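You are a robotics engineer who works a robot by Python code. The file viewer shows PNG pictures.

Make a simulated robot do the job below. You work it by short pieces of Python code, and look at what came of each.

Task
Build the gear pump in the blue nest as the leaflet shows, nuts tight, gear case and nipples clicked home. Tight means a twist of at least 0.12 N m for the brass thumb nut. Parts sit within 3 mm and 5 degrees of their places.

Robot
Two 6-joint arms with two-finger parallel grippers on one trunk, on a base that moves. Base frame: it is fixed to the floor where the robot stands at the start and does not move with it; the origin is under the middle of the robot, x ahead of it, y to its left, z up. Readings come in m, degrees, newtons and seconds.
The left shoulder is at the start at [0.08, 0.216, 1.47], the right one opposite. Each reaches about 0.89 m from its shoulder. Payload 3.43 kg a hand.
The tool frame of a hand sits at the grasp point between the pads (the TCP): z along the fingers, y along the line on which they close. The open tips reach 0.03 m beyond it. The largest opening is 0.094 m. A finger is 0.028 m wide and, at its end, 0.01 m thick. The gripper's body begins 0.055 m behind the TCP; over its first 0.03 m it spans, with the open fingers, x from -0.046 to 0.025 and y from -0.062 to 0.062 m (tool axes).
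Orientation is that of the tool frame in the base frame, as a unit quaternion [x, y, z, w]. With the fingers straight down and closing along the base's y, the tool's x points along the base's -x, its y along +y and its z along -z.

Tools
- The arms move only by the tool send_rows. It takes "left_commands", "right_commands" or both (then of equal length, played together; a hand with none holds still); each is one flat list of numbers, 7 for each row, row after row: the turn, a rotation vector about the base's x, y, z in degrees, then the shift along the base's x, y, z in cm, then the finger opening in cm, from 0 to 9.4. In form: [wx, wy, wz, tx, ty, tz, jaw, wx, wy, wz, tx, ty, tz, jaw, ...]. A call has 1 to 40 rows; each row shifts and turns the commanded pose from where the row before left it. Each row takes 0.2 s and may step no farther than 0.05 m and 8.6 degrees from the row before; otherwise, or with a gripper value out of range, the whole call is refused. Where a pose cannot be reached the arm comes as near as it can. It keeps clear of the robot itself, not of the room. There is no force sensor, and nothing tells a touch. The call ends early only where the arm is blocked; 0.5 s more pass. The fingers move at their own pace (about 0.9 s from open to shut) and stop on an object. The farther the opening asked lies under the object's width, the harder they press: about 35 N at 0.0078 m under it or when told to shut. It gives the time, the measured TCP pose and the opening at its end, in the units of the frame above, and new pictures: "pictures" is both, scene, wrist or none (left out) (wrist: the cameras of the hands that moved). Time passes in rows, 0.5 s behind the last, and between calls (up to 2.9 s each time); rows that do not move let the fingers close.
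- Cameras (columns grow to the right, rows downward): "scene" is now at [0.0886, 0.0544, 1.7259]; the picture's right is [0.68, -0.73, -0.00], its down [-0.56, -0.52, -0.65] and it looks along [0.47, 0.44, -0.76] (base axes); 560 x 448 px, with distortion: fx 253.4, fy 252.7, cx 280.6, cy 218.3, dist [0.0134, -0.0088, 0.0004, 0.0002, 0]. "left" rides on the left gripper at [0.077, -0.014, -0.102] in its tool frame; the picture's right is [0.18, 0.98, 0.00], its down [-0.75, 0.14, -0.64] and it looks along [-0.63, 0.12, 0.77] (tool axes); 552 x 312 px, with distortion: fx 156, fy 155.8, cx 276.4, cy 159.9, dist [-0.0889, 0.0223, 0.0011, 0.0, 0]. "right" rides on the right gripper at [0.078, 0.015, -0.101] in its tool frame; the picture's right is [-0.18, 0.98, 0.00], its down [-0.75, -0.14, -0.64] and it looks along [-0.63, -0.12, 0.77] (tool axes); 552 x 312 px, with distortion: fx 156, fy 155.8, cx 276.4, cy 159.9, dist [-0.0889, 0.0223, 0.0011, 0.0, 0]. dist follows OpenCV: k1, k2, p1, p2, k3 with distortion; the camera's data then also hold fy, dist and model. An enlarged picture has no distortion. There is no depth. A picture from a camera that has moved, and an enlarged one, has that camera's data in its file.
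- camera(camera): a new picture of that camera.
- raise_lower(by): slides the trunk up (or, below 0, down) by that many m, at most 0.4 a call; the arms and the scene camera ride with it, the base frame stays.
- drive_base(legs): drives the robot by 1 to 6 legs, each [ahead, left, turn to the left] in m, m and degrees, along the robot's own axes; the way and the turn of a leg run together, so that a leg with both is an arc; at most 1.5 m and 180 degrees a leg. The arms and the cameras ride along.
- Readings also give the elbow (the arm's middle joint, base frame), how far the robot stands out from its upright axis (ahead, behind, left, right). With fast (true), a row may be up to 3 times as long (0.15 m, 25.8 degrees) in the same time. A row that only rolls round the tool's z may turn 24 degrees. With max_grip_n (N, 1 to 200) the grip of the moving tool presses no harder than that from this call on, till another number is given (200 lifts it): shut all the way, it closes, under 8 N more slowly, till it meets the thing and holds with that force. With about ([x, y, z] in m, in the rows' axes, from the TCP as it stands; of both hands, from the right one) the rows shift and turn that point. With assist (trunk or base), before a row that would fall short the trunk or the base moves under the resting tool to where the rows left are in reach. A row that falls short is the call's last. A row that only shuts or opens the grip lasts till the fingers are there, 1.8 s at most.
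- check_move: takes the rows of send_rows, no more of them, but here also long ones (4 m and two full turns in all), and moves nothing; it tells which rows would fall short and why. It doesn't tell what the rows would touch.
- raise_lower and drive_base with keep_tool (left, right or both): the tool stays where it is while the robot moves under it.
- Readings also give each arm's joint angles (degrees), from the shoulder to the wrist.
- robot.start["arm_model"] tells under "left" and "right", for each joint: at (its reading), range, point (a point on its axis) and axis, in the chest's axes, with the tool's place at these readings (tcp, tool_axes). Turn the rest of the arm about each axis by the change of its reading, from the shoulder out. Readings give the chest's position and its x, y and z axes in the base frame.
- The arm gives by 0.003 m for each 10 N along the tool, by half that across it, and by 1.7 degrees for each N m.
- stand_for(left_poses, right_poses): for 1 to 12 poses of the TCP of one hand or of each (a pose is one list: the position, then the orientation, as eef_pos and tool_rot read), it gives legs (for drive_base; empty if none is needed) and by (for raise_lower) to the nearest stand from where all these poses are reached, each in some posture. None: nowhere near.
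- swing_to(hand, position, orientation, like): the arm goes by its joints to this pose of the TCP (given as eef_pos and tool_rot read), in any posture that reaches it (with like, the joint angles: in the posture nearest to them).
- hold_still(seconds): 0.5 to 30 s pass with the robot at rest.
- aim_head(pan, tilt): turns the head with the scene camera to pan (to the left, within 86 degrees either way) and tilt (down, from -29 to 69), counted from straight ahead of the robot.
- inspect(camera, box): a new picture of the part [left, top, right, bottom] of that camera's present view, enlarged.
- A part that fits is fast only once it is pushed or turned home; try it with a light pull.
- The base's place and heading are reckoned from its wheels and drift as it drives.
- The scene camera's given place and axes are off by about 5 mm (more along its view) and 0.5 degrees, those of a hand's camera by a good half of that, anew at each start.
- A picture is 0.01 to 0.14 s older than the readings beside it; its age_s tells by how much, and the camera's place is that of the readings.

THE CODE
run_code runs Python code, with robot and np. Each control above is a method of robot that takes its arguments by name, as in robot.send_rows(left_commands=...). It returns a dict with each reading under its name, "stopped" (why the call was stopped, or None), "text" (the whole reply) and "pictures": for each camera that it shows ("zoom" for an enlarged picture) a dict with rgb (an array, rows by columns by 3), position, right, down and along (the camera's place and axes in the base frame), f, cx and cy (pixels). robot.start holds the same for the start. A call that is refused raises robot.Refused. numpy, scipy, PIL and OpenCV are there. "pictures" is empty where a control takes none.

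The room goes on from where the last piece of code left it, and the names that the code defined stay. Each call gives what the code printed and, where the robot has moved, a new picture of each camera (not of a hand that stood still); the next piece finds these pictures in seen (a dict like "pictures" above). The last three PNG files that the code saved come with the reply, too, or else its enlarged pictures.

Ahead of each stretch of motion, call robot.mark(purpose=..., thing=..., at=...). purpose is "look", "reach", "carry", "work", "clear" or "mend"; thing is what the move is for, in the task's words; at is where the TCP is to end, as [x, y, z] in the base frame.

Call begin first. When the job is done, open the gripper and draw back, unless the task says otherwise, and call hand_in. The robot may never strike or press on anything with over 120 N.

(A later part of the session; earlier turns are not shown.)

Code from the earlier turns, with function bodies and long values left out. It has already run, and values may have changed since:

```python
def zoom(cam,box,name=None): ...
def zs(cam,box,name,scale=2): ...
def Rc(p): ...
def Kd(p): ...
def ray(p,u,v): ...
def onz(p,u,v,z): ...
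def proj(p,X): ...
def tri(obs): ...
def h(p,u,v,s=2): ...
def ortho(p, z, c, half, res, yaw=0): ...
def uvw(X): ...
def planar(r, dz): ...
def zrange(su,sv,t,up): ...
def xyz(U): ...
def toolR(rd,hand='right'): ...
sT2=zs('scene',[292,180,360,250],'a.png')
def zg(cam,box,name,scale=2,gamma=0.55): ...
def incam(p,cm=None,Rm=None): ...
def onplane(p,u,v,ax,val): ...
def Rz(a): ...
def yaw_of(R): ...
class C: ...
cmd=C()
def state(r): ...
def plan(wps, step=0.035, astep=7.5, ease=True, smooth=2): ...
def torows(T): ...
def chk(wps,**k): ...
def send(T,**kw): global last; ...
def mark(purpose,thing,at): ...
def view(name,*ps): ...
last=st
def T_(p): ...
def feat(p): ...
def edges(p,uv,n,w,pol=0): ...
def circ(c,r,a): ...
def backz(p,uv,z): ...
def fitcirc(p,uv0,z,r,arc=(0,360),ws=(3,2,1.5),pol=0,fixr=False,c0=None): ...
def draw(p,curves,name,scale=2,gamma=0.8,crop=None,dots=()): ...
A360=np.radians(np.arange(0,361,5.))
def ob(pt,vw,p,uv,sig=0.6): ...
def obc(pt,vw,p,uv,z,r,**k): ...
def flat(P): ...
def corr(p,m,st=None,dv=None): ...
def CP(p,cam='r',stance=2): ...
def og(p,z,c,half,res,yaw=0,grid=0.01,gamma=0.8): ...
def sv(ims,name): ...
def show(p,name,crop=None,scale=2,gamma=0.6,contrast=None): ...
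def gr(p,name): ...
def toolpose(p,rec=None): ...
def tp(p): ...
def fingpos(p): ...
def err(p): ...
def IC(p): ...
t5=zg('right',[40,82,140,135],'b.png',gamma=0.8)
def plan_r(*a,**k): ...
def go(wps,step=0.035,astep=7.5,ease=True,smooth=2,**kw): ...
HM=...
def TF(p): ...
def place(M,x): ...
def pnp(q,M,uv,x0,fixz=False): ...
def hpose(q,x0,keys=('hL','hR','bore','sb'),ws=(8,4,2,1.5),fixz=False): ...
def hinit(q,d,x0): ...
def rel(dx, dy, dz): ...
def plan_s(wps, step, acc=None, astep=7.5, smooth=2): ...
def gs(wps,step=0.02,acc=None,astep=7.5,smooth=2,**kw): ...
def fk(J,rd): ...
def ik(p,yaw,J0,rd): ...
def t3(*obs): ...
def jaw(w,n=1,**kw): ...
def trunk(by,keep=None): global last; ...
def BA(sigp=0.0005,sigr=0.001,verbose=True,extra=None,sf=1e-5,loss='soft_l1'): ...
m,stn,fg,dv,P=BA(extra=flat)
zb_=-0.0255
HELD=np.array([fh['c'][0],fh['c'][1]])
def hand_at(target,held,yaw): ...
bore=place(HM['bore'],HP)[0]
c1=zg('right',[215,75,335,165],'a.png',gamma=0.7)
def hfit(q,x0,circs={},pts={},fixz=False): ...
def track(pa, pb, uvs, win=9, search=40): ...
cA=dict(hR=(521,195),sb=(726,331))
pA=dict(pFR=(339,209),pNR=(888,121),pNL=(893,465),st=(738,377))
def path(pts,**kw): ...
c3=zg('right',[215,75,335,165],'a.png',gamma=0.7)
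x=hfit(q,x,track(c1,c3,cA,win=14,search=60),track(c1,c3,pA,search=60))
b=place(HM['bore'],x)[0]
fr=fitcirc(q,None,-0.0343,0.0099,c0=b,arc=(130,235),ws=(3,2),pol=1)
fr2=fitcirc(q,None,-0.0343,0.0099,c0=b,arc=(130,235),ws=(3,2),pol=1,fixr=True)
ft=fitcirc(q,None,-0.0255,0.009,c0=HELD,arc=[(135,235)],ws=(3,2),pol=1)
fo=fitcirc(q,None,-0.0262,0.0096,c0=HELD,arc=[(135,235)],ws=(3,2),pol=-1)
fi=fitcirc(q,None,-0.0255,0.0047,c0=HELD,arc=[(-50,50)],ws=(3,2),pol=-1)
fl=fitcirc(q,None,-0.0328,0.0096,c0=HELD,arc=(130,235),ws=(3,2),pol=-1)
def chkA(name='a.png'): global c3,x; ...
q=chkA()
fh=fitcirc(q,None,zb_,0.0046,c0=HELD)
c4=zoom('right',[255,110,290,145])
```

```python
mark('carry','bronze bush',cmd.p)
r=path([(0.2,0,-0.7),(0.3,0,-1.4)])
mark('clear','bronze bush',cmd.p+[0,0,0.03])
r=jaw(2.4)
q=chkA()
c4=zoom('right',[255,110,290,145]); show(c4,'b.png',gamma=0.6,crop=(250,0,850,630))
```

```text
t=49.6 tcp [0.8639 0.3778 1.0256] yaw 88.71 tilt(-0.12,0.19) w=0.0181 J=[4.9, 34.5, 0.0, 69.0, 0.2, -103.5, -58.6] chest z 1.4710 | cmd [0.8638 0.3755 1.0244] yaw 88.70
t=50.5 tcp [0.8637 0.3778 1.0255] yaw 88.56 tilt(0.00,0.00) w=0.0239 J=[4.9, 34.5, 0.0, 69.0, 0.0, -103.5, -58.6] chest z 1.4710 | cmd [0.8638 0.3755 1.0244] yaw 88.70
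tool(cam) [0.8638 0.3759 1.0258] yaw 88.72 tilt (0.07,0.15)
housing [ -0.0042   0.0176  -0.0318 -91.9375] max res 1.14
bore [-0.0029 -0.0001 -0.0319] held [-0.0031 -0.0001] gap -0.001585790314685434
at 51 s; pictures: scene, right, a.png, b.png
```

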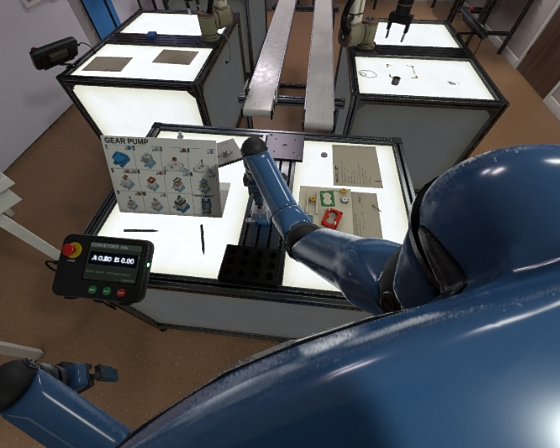

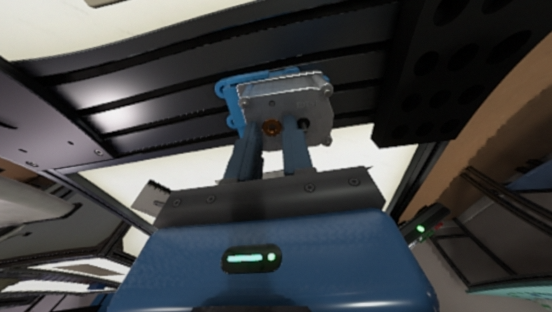

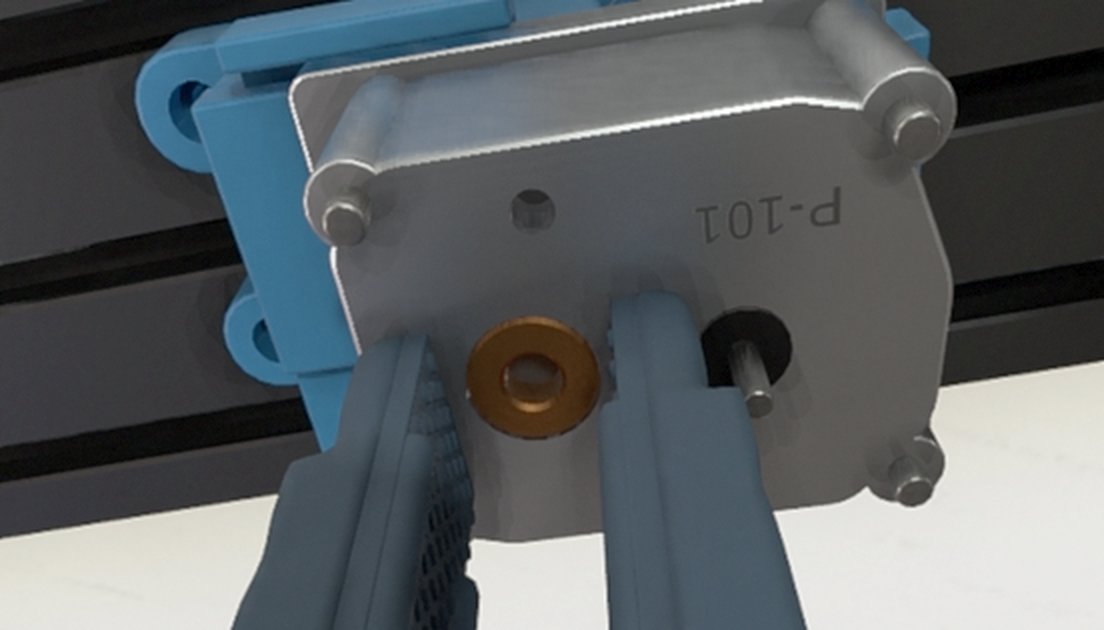

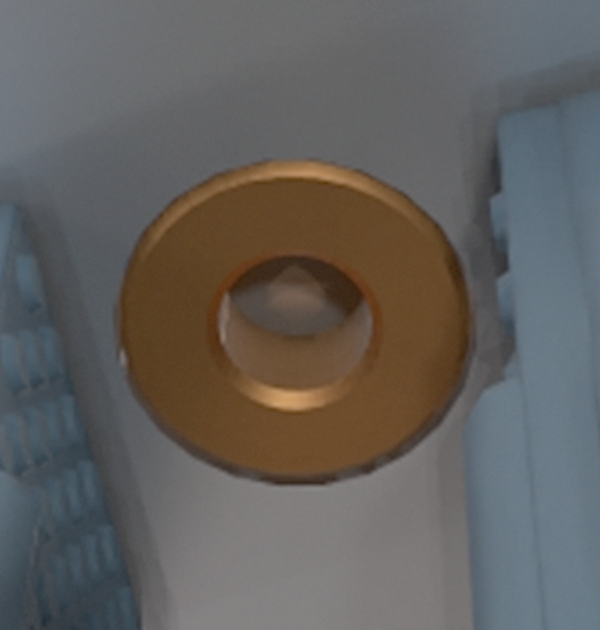

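```python
q=TF(c3); f=fitcirc(q,(533,377),b[2] if False else place(HM['bore'],x)[0][2],0.0047); print('bush hole at top level',f['c'],f['r'],place(HM['bore'],x)[0])
t=hand_at(P['shaft'],(-0.007,0),88.7)
mark('reach','steel shaft',(t[0],t[1],0.934))
wps=[(None,None,1.046,None,2.4),(0.845,0.30,1.04,None,2.4),(t[0],t[1],0.975,None,2.4),(t[0],t[1],0.955,None,2.4)]
def ok(T):
    c=robot.check_move(right_commands=torows(T)); 
    if 'every row' not in c['text']: print(c['text']); return False
    return True
T=plan_s(wps,0.035,0.45,smooth=1.2)
if ok(T):
    r=send(T)
    d1=zg('right',[235,95,325,160],'a.png',gamma=0.8); print(tp(d1))
```

```text
bush hole at top level [-0.0031 -0.0002 -0.0319] 0.0042051318499266915 [-0.0029 -0.0001 -0.0319]
t=53.1 tcp [0.7966 0.1189 0.9554] yaw 88.71 tilt(-0.12,0.19) w=0.0243 J=[32.4, 9.1, 0.0, 95.1, 0.2, -104.3, -86.1] chest z 1.4710 | cmd [0.7944 0.1174 0.955 ] yaw 88.70
tool(cam) [0.7956 0.1178 0.9553] yaw 88.73 tilt (0.03,0.17)
at 53 s; pictures: scene, right, a.png
```

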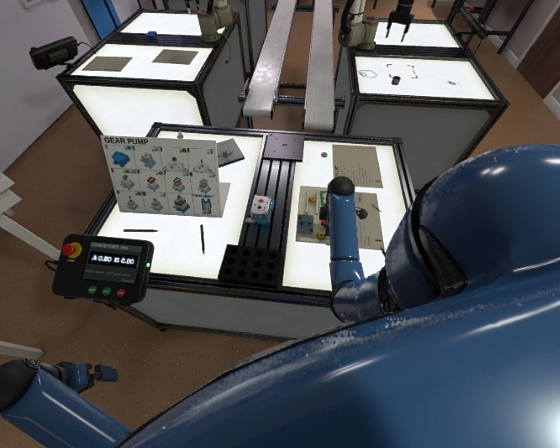

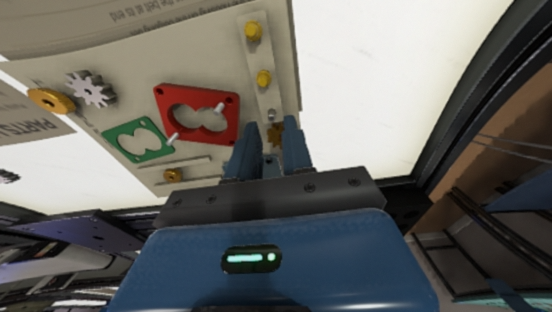

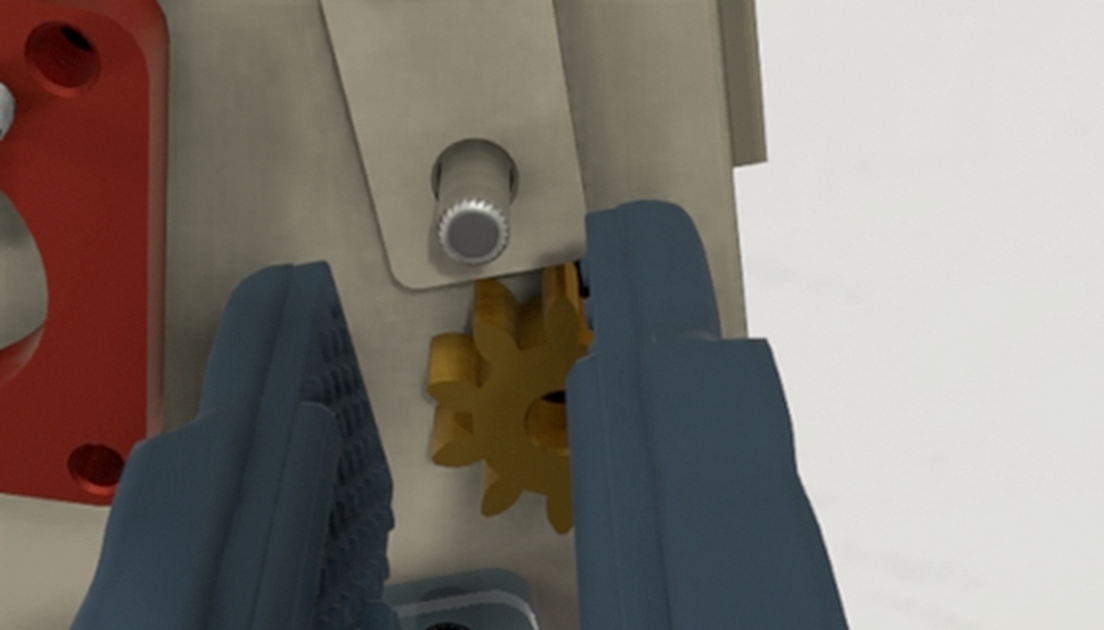

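```python
d2=zg('right',[145,72,250,155],'a.png',gamma=0.8)
d3=zg('right',[225,10,305,100],'b.png',gamma=0.8)
d4=zg('right',[20,60,180,175],'c.png',gamma=0.8)
q=TF(d1); zt=0.9117-0.9552
f=fitcirc(q,(472,235),zt,0.0030,pol=1); print('shaft top',f['c'],f['r'],f['res'])
f2_=fitcirc(q,(475,180),0.8975-0.9552,0.0047,arc=(100,260),pol=1); print('holder hole',f2_['c'],f2_['r'],f2_['res'])
SH=f['c']
```

```text
shaft top [-0.0076  0.0003 -0.0435] 0.0027793342321594558 0.06193128142914168
holder hole [-0.0075  0.0002 -0.0577] 0.005040047400767532 0.036159596076300524
at 53 s; pictures: a.png, b.png, c.png
```

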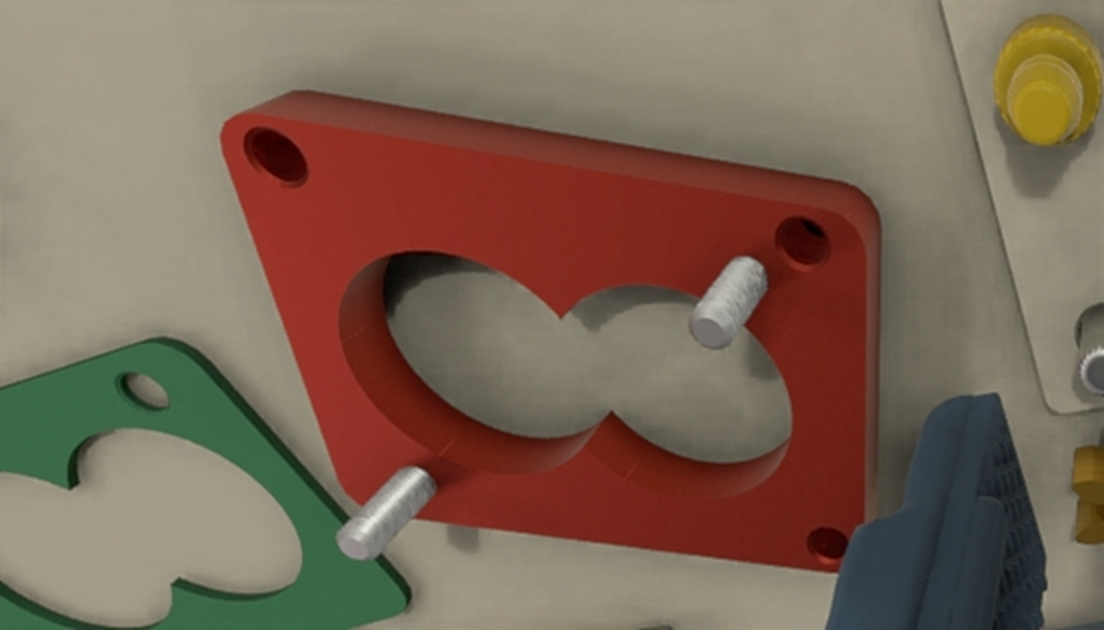

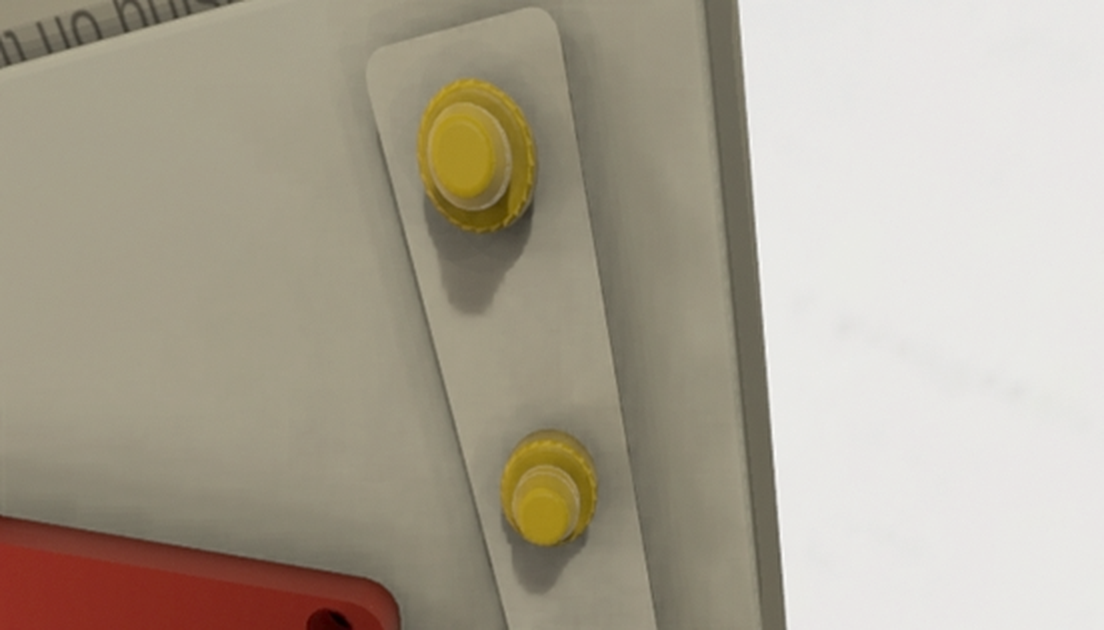

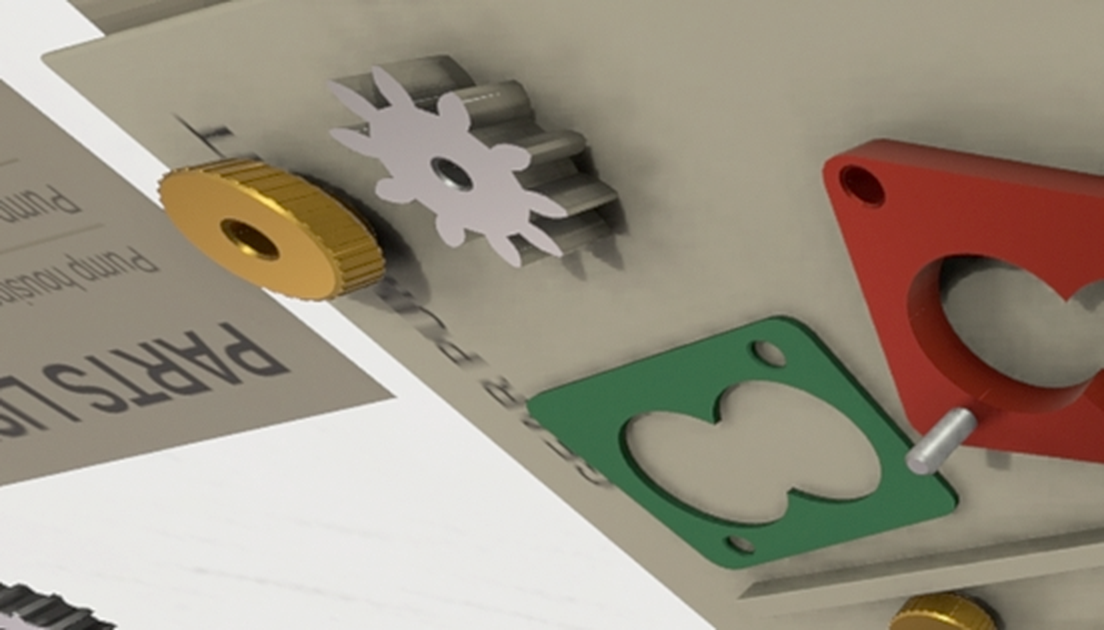

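```python
view('v6',d1,d2,d3,d4)
t=rel(-0.0003,0.0002,-0.0212)
r=gs([(t[0],t[1],t[2]+0.01,None,1.6),(t[0],t[1],t[2],None,1.6)],step=0.01,acc=0.5,smooth=0)
r=jaw(0)
d5=zg('right',[250,105,305,150],'a.png',gamma=0.8); print(tp(d5))
```

```text
t=54.4 tcp [0.7945 0.1178 0.9338] yaw 88.71 tilt(-0.16,0.04) w=0.0163 J=[32.3, 8.7, 0.0, 91.8, 0.1, -100.6, -86.0] chest z 1.4710 | cmd [0.7942 0.1171 0.9338] yaw 88.70
t=55.1 tcp [0.7948 0.1179 0.9334] yaw 88.71 tilt(-0.16,0.04) w=0.0067 J=[32.3, 8.7, 0.0, 91.7, 0.1, -100.5, -86.0] chest z 1.4710 | cmd [0.7942 0.1171 0.9338] yaw 88.70
tool(cam) [0.7943 0.1176 0.9335] yaw 88.75 tilt (-0.00,0.17)
at 55 s; pictures: scene, right, a.png
```

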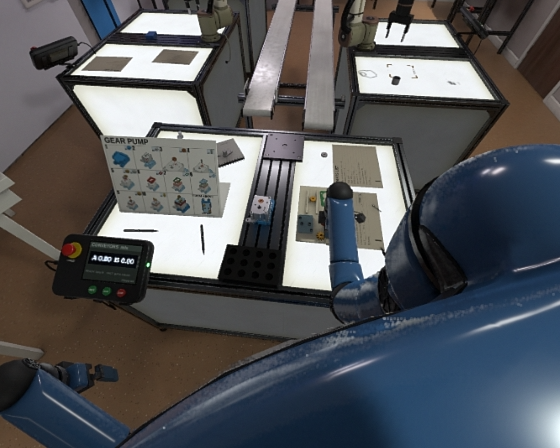

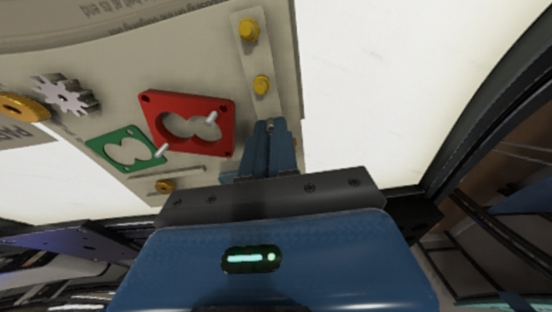

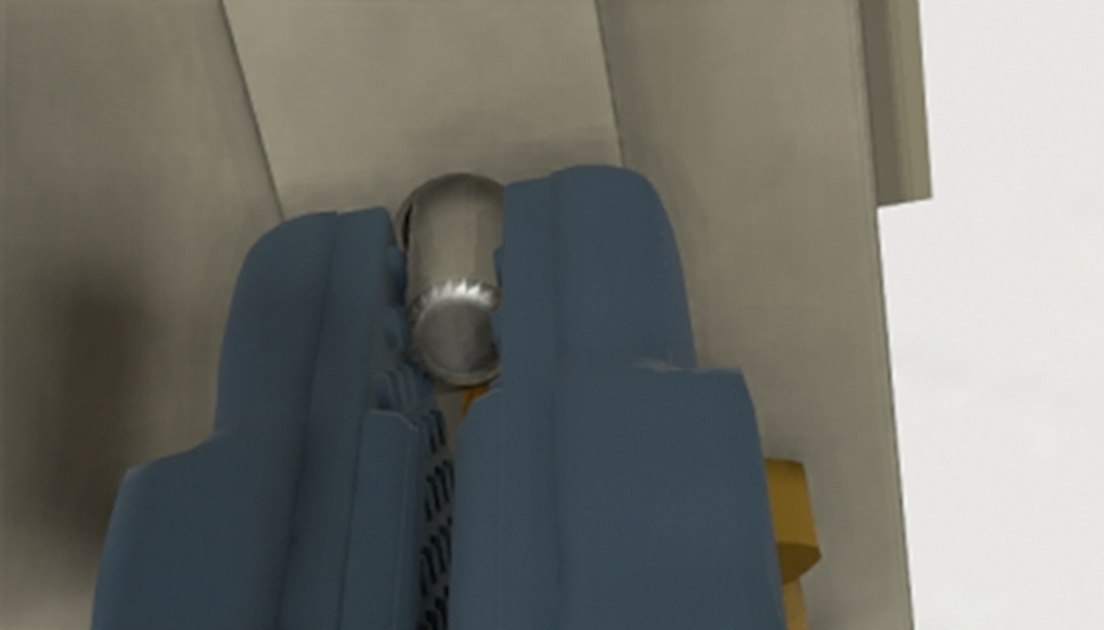

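```python
q=TF(d5); zs_=-0.0218
f=fitcirc(q,(458,338),zs_,0.0028,arc=(130,230),fixr=True); print(f['c'],f['res'])
print(onz(*h(q,458,338),zs_))
HELD=np.array([f['c'][0],0.0])
t=hand_at(bore,HELD,88.7)+np.array([0.0006,0.0])
mark('carry','steel shaft',(t[0],t[1],1.03))
wps=[(None,None,0.975),(0.848,0.295,1.046),(t[0],t[1],1.054),(t[0],t[1],1.042)]
T=plan_s(wps,0.03,0.4,smooth=1.2)
if ok(T):
    r=send(T)
    e1=zg('right',[215,75,335,165],'a.png',gamma=0.7); print(tp(e1))
    e2=zg('right',[252,105,292,140],'b.png',gamma=0.7)
```

```text
[-0.0077 -0.0001 -0.0218] 0.14919564456489998
[-0.0075 -0.0002 -0.0218]
t=58.2 tcp [0.8633 0.3791 1.0407] yaw 88.71 tilt(-0.16,0.04) w=0.0067 J=[4.6, 35.1, 0.0, 70.7, 0.1, -105.7, -58.3] chest z 1.4710 | cmd [0.8639 0.3802 1.042 ] yaw 88.70
tool(cam) [0.8631 0.378  1.0402] yaw 88.68 tilt (-0.03,0.20)
at 58 s; pictures: scene, right, a.png, b.png
```

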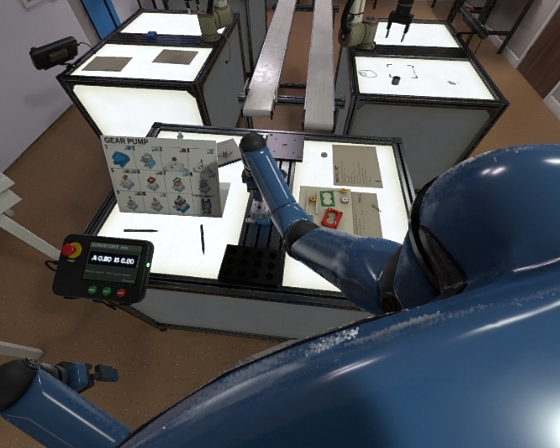

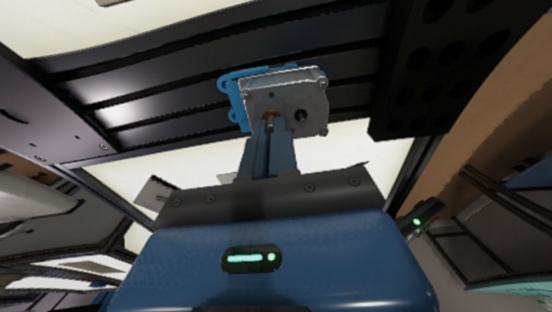

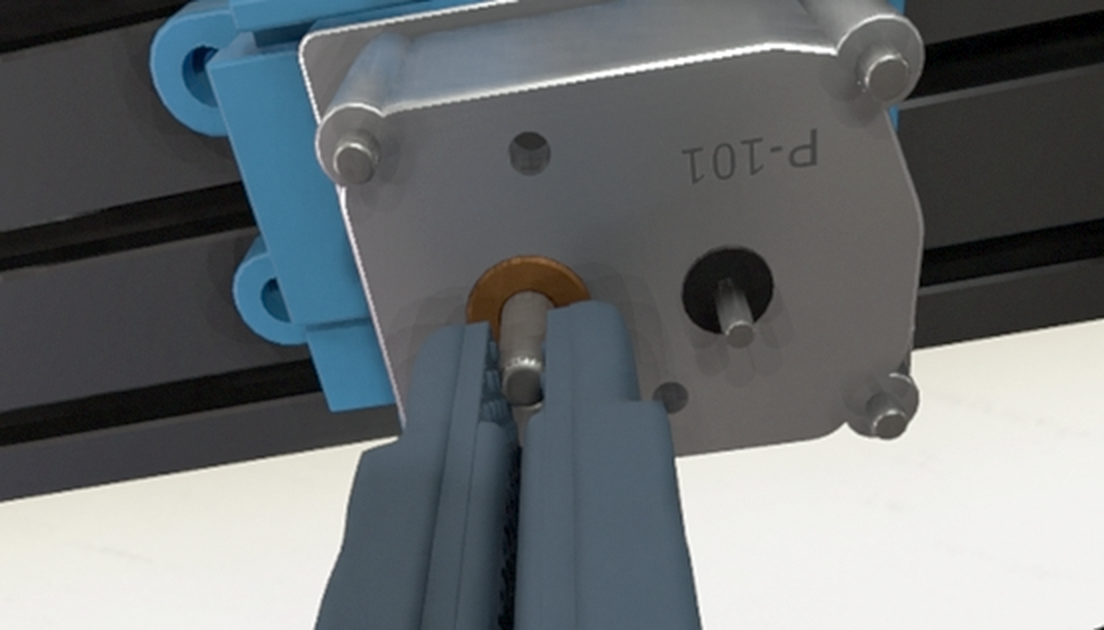

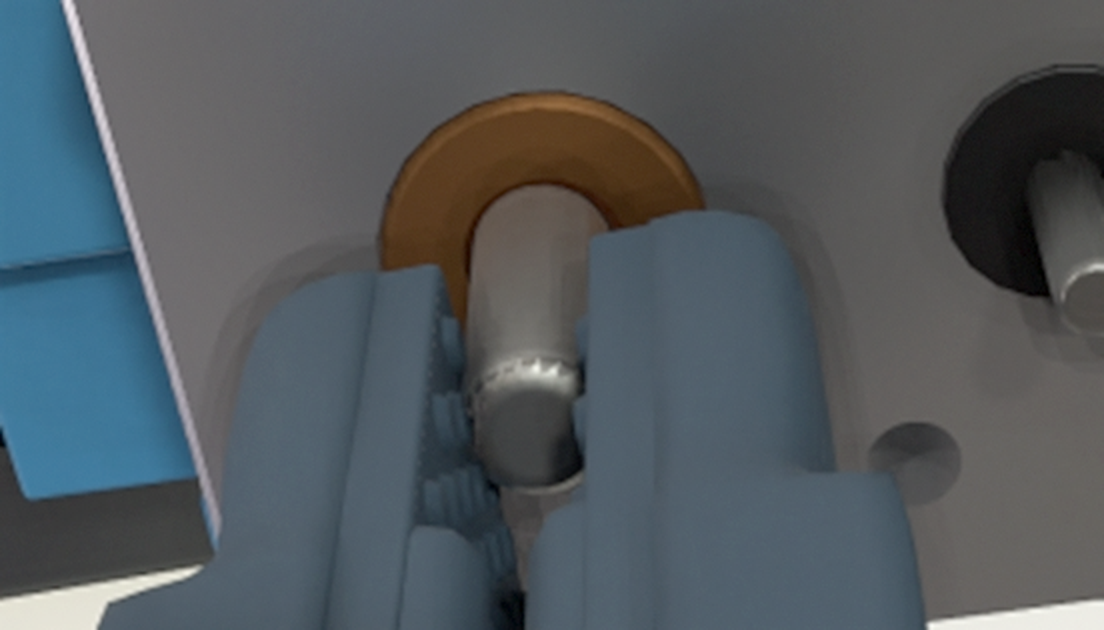

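```python
q=TF(e1); x=hfit(q,x,dict(hR=(530,153),sb=(728,290)),dict(pFR=(353,163),pNR=(886,78),pNL=(889,423),st=(740,335)))
b=place(HM['bore'],x)[0]; print('bore',b)
q=TF(e2)
for zz in (b[2],b[2]+0.0008):
    f=fitcirc(q,None,zz,0.0099,c0=b,arc=(115,250),fixr=True,ws=(6,3,2),pol=1); print('rim',f['c'],f['res'])
f1_=fitcirc(q,None,zs_-0.0212,0.0039,c0=HELD,arc=(110,250),ws=(8,3,2),pol=-1); print('low end',f1_['c'],f1_['r'],f1_['res'])
f3_=fitcirc(q,None,zs_,0.0028,c0=HELD,arc=(110,250),ws=(4,2),pol=1,fixr=True); print('top',f3_['c'],f3_['r'],f3_['res'])
draw(q,[circ(f['c'],0.0099,A360),circ(f1_['c'],f1_['r'],A360),circ(f3_['c'],0.0028,A360),circ(f['c'],0.0042,A360)],'a.png');
```

```text
housing [ -0.007    0.0174  -0.0467 -91.9649] max res 1.53
bore [-0.0056 -0.0002 -0.0468]
rim [-0.0056 -0.0003 -0.0468] 0.1694003562839008
rim [-0.0059 -0.0002 -0.046 ] 0.11420345389596386
low end [-0.0076 -0.     -0.043 ] 0.00405293637910958 0.06428527879253984
top [-0.0079 -0.0004 -0.0218] 0.0028 0.3355547197907611
at 58 s; pictures: a.png
```

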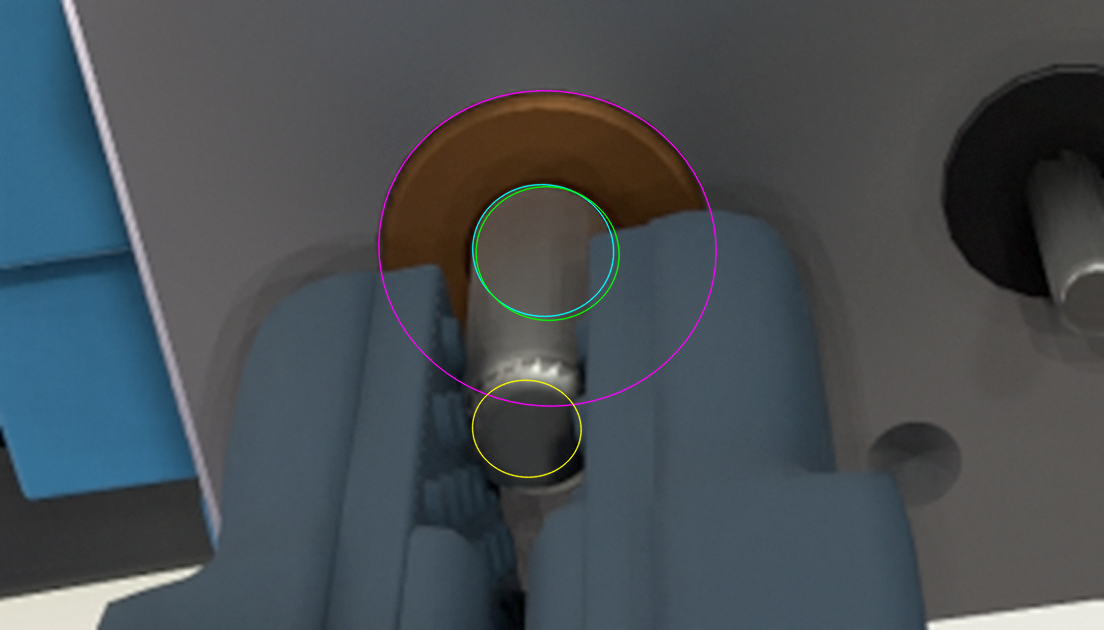

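```python
r=path([(0.3,-0.1,-0.3),(0.5,-0.2,-0.5),(0.5,-0.2,-0.5)])
def chkB():
    global x,e2
    e3=zg('right',[215,75,335,165],'a.png',gamma=0.7); print(tp(e3))
    x=hfit(TF(e3),x,track(e1,e3,dict(hR=(530,153),sb=(728,290)),win=14,search=70),track(e1,e3,dict(pFR=(353,163),pNR=(886,78),pNL=(889,423),st=(740,335)),search=70))
    b=place(HM['bore'],x)[0]; e2=zg('right',[252,105,292,140],'b.png',gamma=0.7); q=TF(e2)
    f=fitcirc(q,None,b[2]+0.0008,0.0099,c0=b,arc=(130,235),fixr=True,ws=(6,3,2),pol=1); print('bore',b,'rim',f['c'],f['res'],'gap',zs_-0.022-f['c'][2])
    f3_=fitcirc(q,None,zs_,0.0028,c0=HELD,arc=(110,250),ws=(4,2),pol=1,fixr=True); print('top',f3_['c'],f3_['r'],f3_['res'])
chkB()
```

```text
t=59.0 tcp [0.8636 0.3817 1.0411] yaw 88.71 tilt(-0.16,0.04) w=0.0067 J=[4.5, 35.2, 0.0, 70.5, 0.1, -105.7, -58.2] chest z 1.4710 | cmd [0.8642 0.3807 1.0415] yaw 88.70
tool(cam) [0.8634 0.3792 1.0406] yaw 88.69 tilt (-0.07,0.16)
housing [ -0.0083   0.0176  -0.0472 -91.9801] max res 1.51
bore [-0.007  -0.     -0.0472] rim [-0.0073  0.     -0.0464] 0.16715906292882585 gap 0.0026455309485925657
top [-0.0078 -0.0004 -0.0218] 0.0028 0.36961180376857705
at 59 s; pictures: scene, a.png, b.png
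```

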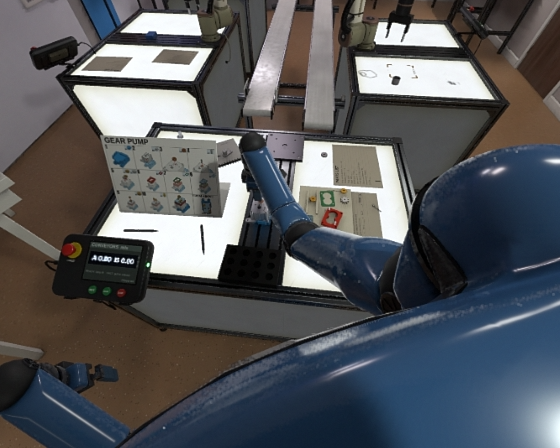

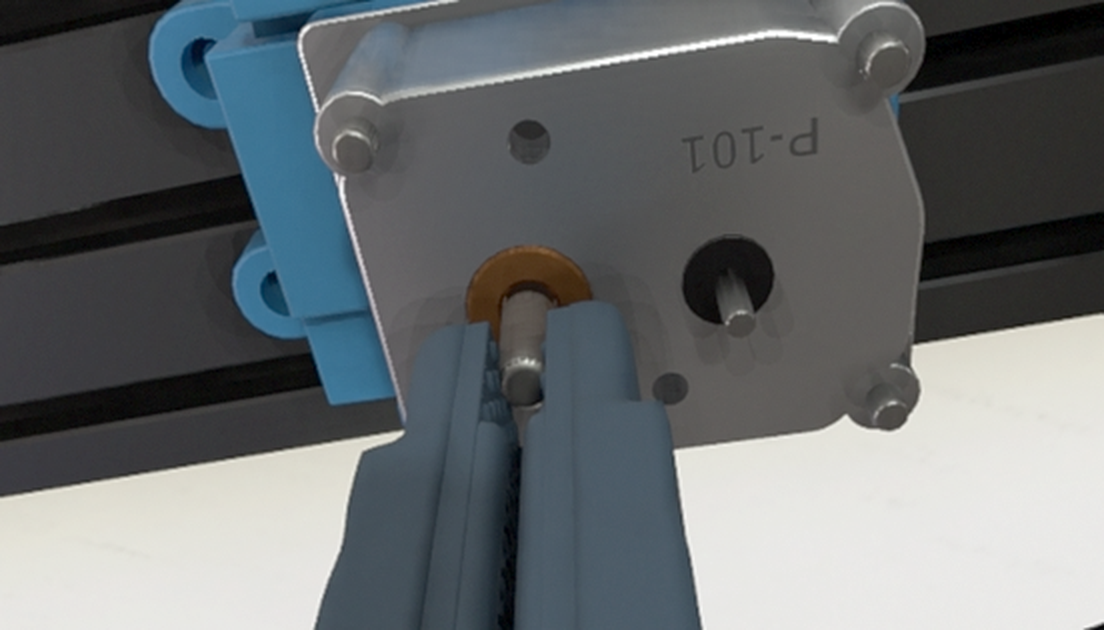

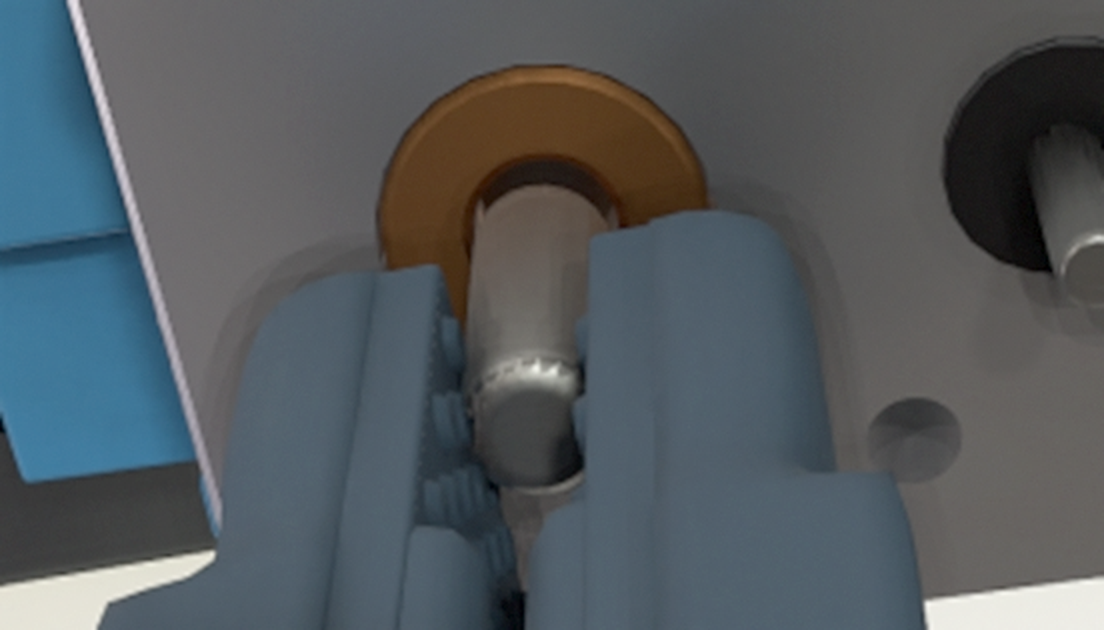

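```python
r=path([(0.05,0,-1.5),(0.1,0,-3),(0.1,0,-4.5),(0.1,0,-6.5)])
chkB()
```

```text
t=60.1 tcp [0.8644 0.3803 1.0332] yaw 88.71 tilt(-0.16,0.04) w=0.0067 J=[4.5, 35.2, 0.0, 69.4, 0.1, -104.7, -58.2] chest z 1.4710 | cmd [0.8642 0.3808 1.035 ] yaw 88.70
tool(cam) [0.8635 0.3805 1.0344] yaw 88.70 tilt (-0.07,0.12)
housing [ -0.0088   0.0181  -0.041  -91.9725] max res 1.37
bore [-0.0075  0.0004 -0.0411] rim [-0.0077  0.0005 -0.0403] 0.2011195998146545 gap -0.003529425643379769
top [-0.0079 -0.0004 -0.0218] 0.0028 0.2869206098880499
at 60 s; pictures: scene, right, a.png, b.png
```

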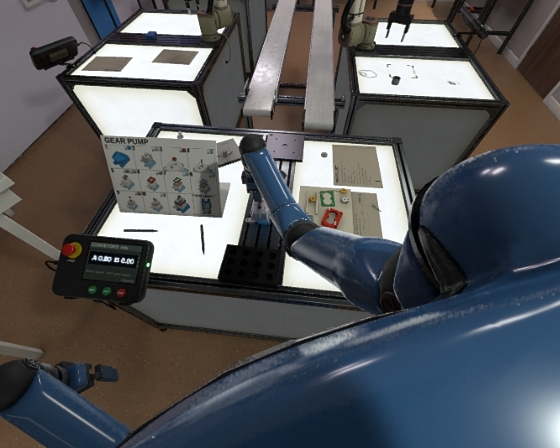

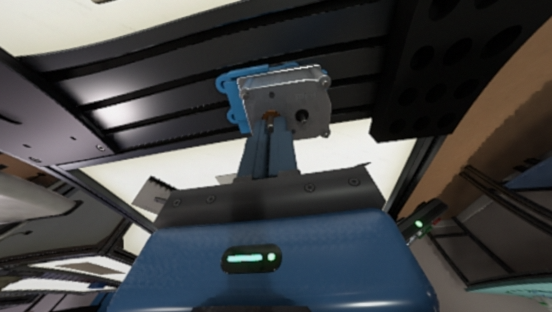

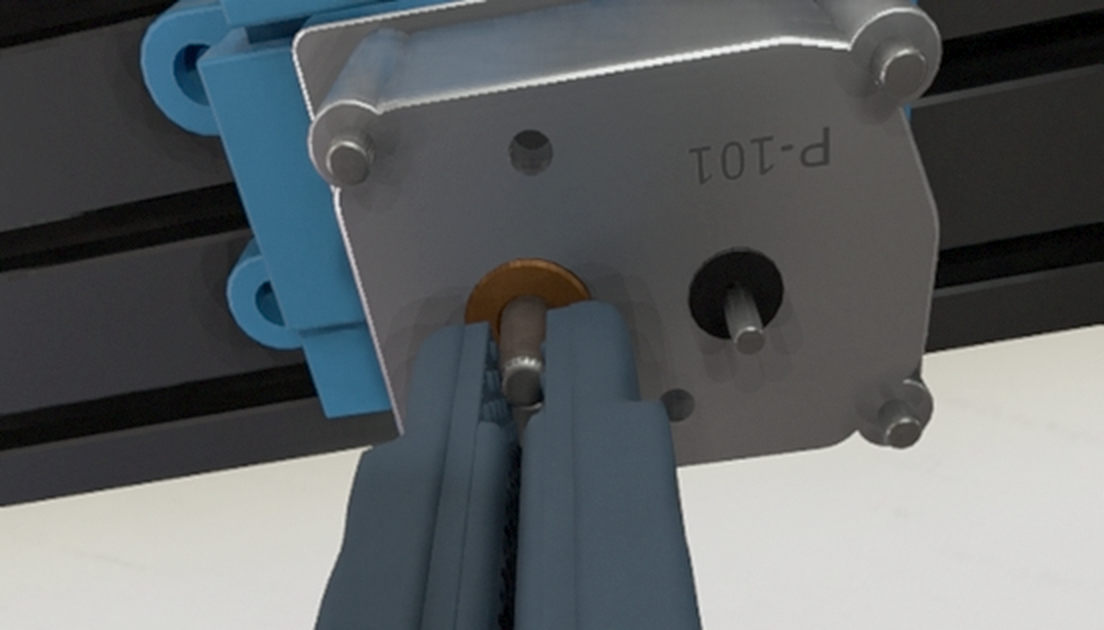

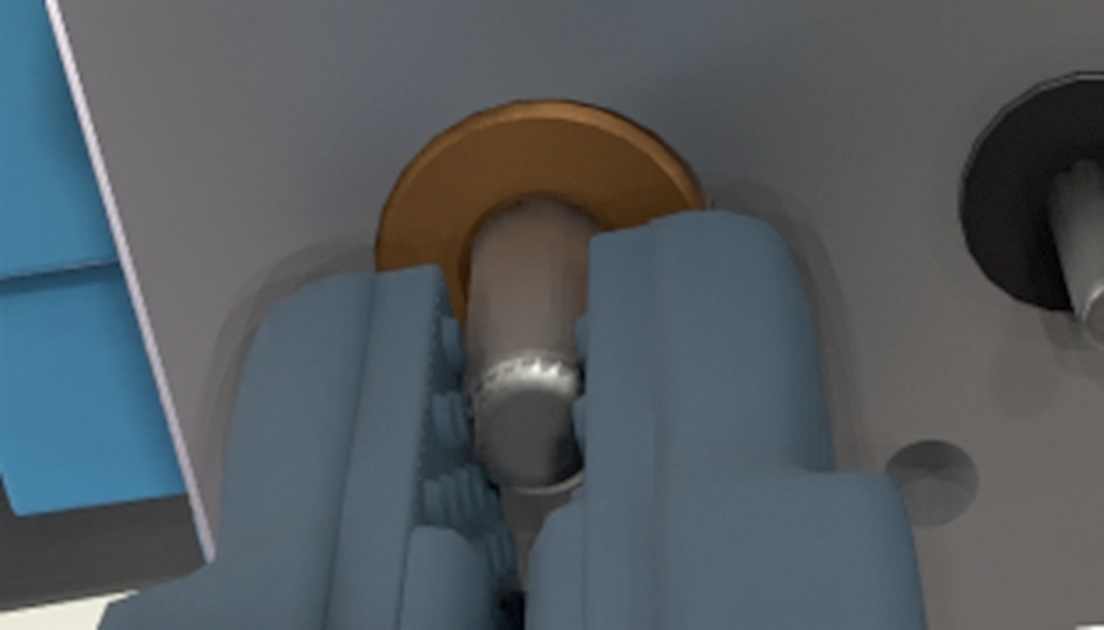

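```python
r=path([(0,0.2,-1.8),(0,0.3,-3.6),(0,0.3,-5.0)])
chkB()
mark('clear','steel shaft',cmd.p+[0,0,0.02])
r=jaw(1.8)
e4=zg('right',[245,100,315,145],'c.png',gamma=0.7)
```

```text
t=61.0 tcp [0.8644 0.3811 1.0309] yaw 88.71 tilt(-0.06,0.10) w=0.0067 J=[4.5, 35.1, 0.0, 68.8, 0.1, -103.9, -58.2] chest z 1.4710 | cmd [0.8639 0.3808 1.03  ] yaw 88.70
tool(cam) [0.8629 0.3812 1.031 ] yaw 88.66 tilt (-0.02,0.10)
housing [ -0.0091   0.0178  -0.037  -91.9851] max res 1.33
bore [-0.0077  0.0002 -0.037 ] rim [-0.008   0.0002 -0.0362] 0.05549270107430834 gap -0.007552839688588657
top [-0.0079 -0.0005 -0.0218] 0.0028 0.29414188035164984
t=61.8 tcp [0.8649 0.3823 1.0294] yaw 88.71 tilt(-0.06,0.10) w=0.0174 J=[4.5, 35.0, 0.0, 68.7, 0.1, -103.7, -58.2] chest z 1.4710 | cmd [0.8639 0.3808 1.03  ] yaw 88.70
at 62 s; pictures: scene, right, a.png, b.png, c.png
```

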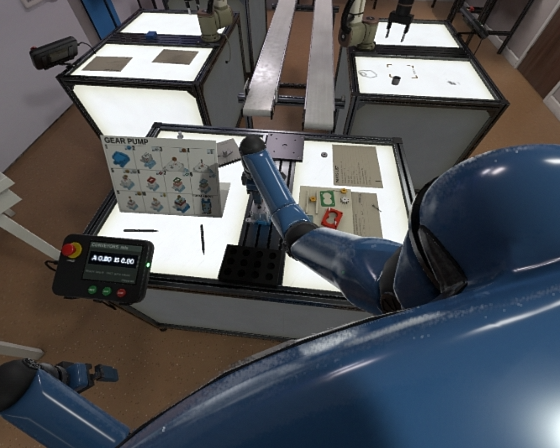

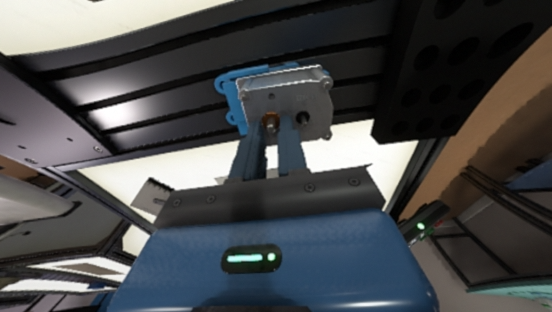

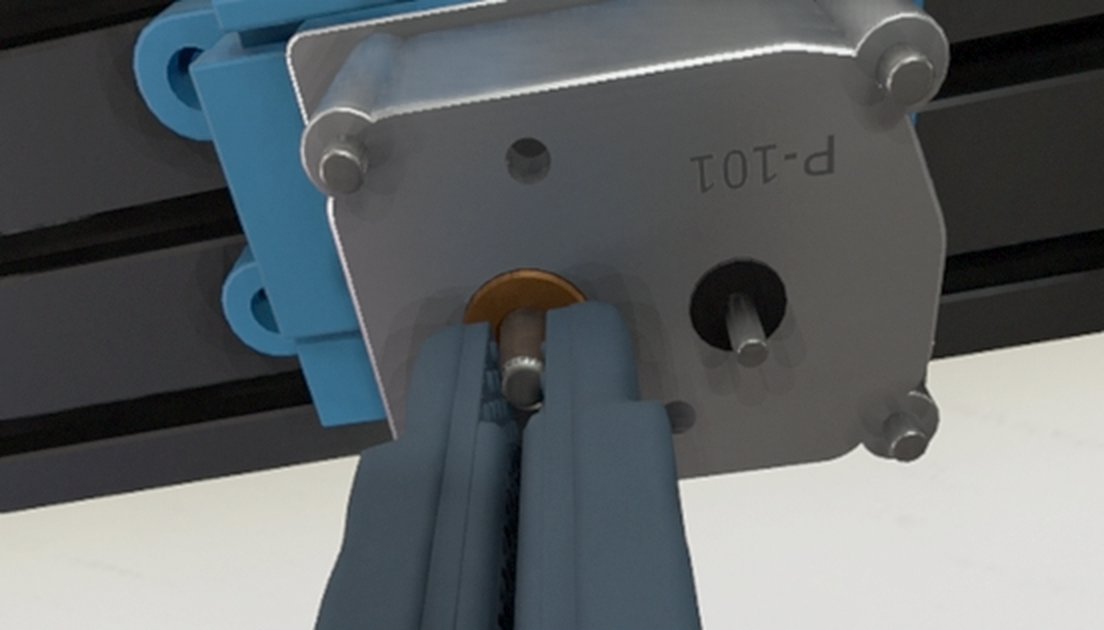

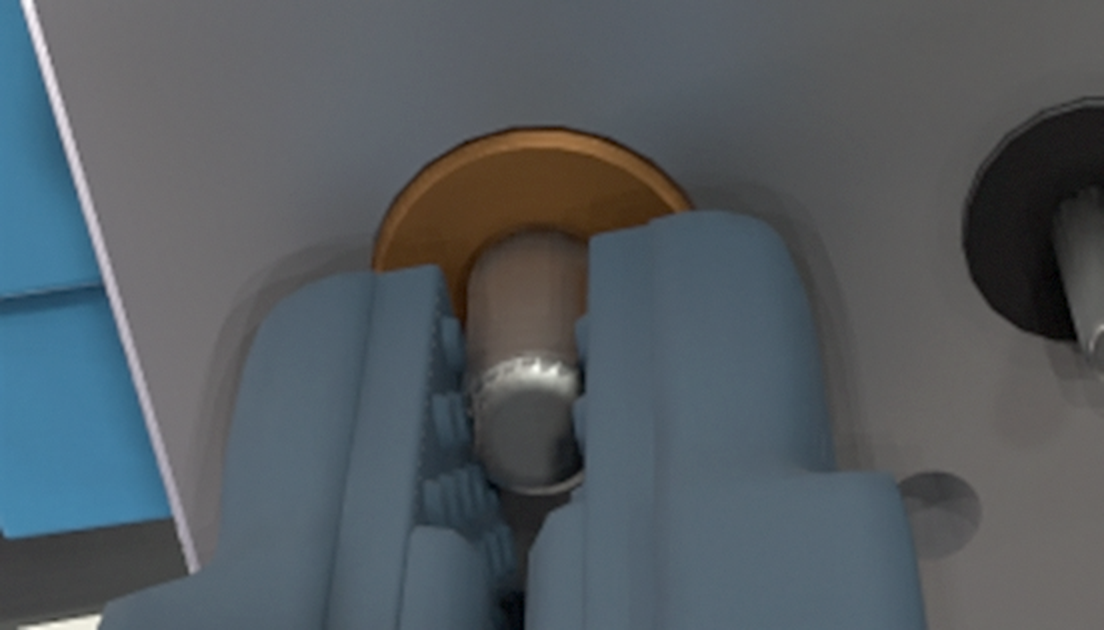

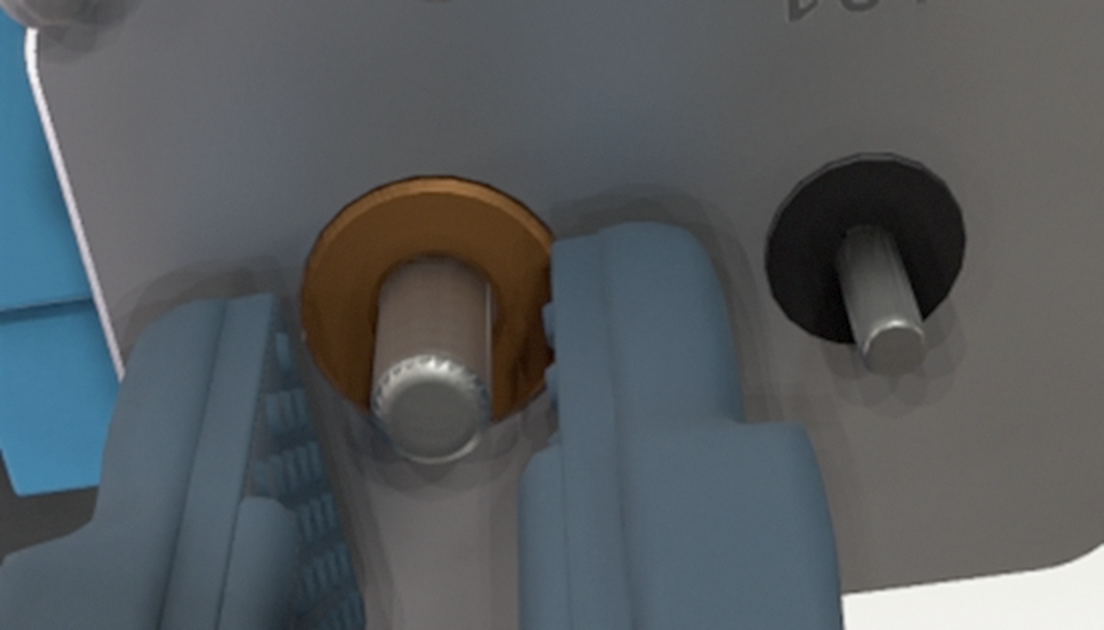

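```python
e5=zg('right',[215,75,335,165],'c.png',gamma=0.7)
x=hfit(TF(e5),x,track(e1,e5,dict(hR=(530,153),sb=(728,290)),win=14,search=70),track(e1,e5,dict(pFR=(353,163),pNR=(886,78),pNL=(889,423),st=(740,335)),search=70))
b=place(HM['bore'],x)[0]
f=fitcirc(TF(e4),(432,413),b[2]+0.0008+0.0143,0.0028,pol=1); print('shaft top',f['c'],f['r'],'bore',b)
sv([og(CP(t5),0.9017,P['bg'][:2],[0.035,0.035],0.000125,0,grid=0.005),og(CP(sT2,'s'),0.9017,P['bg'][:2],[0.035,0.035],0.000125,0,grid=0.005)],'a.png')
sv([og(CP(d4),0.9018,P['sg'][:2],[0.035,0.035],0.000125,0,grid=0.005),og(CP(sT2,'s'),0.9018,P['sg'][:2],[0.035,0.035],0.000125,0,grid=0.005)],'b.png')
```

```text
housing [ -0.0094   0.0181  -0.0353 -91.9852] max res 1.39
shaft top [-0.0077  0.0002 -0.0203] 0.003091648574691712 bore [-0.0081  0.0005 -0.0354]
at 62 s; pictures: c.png, a.png, b.png
```

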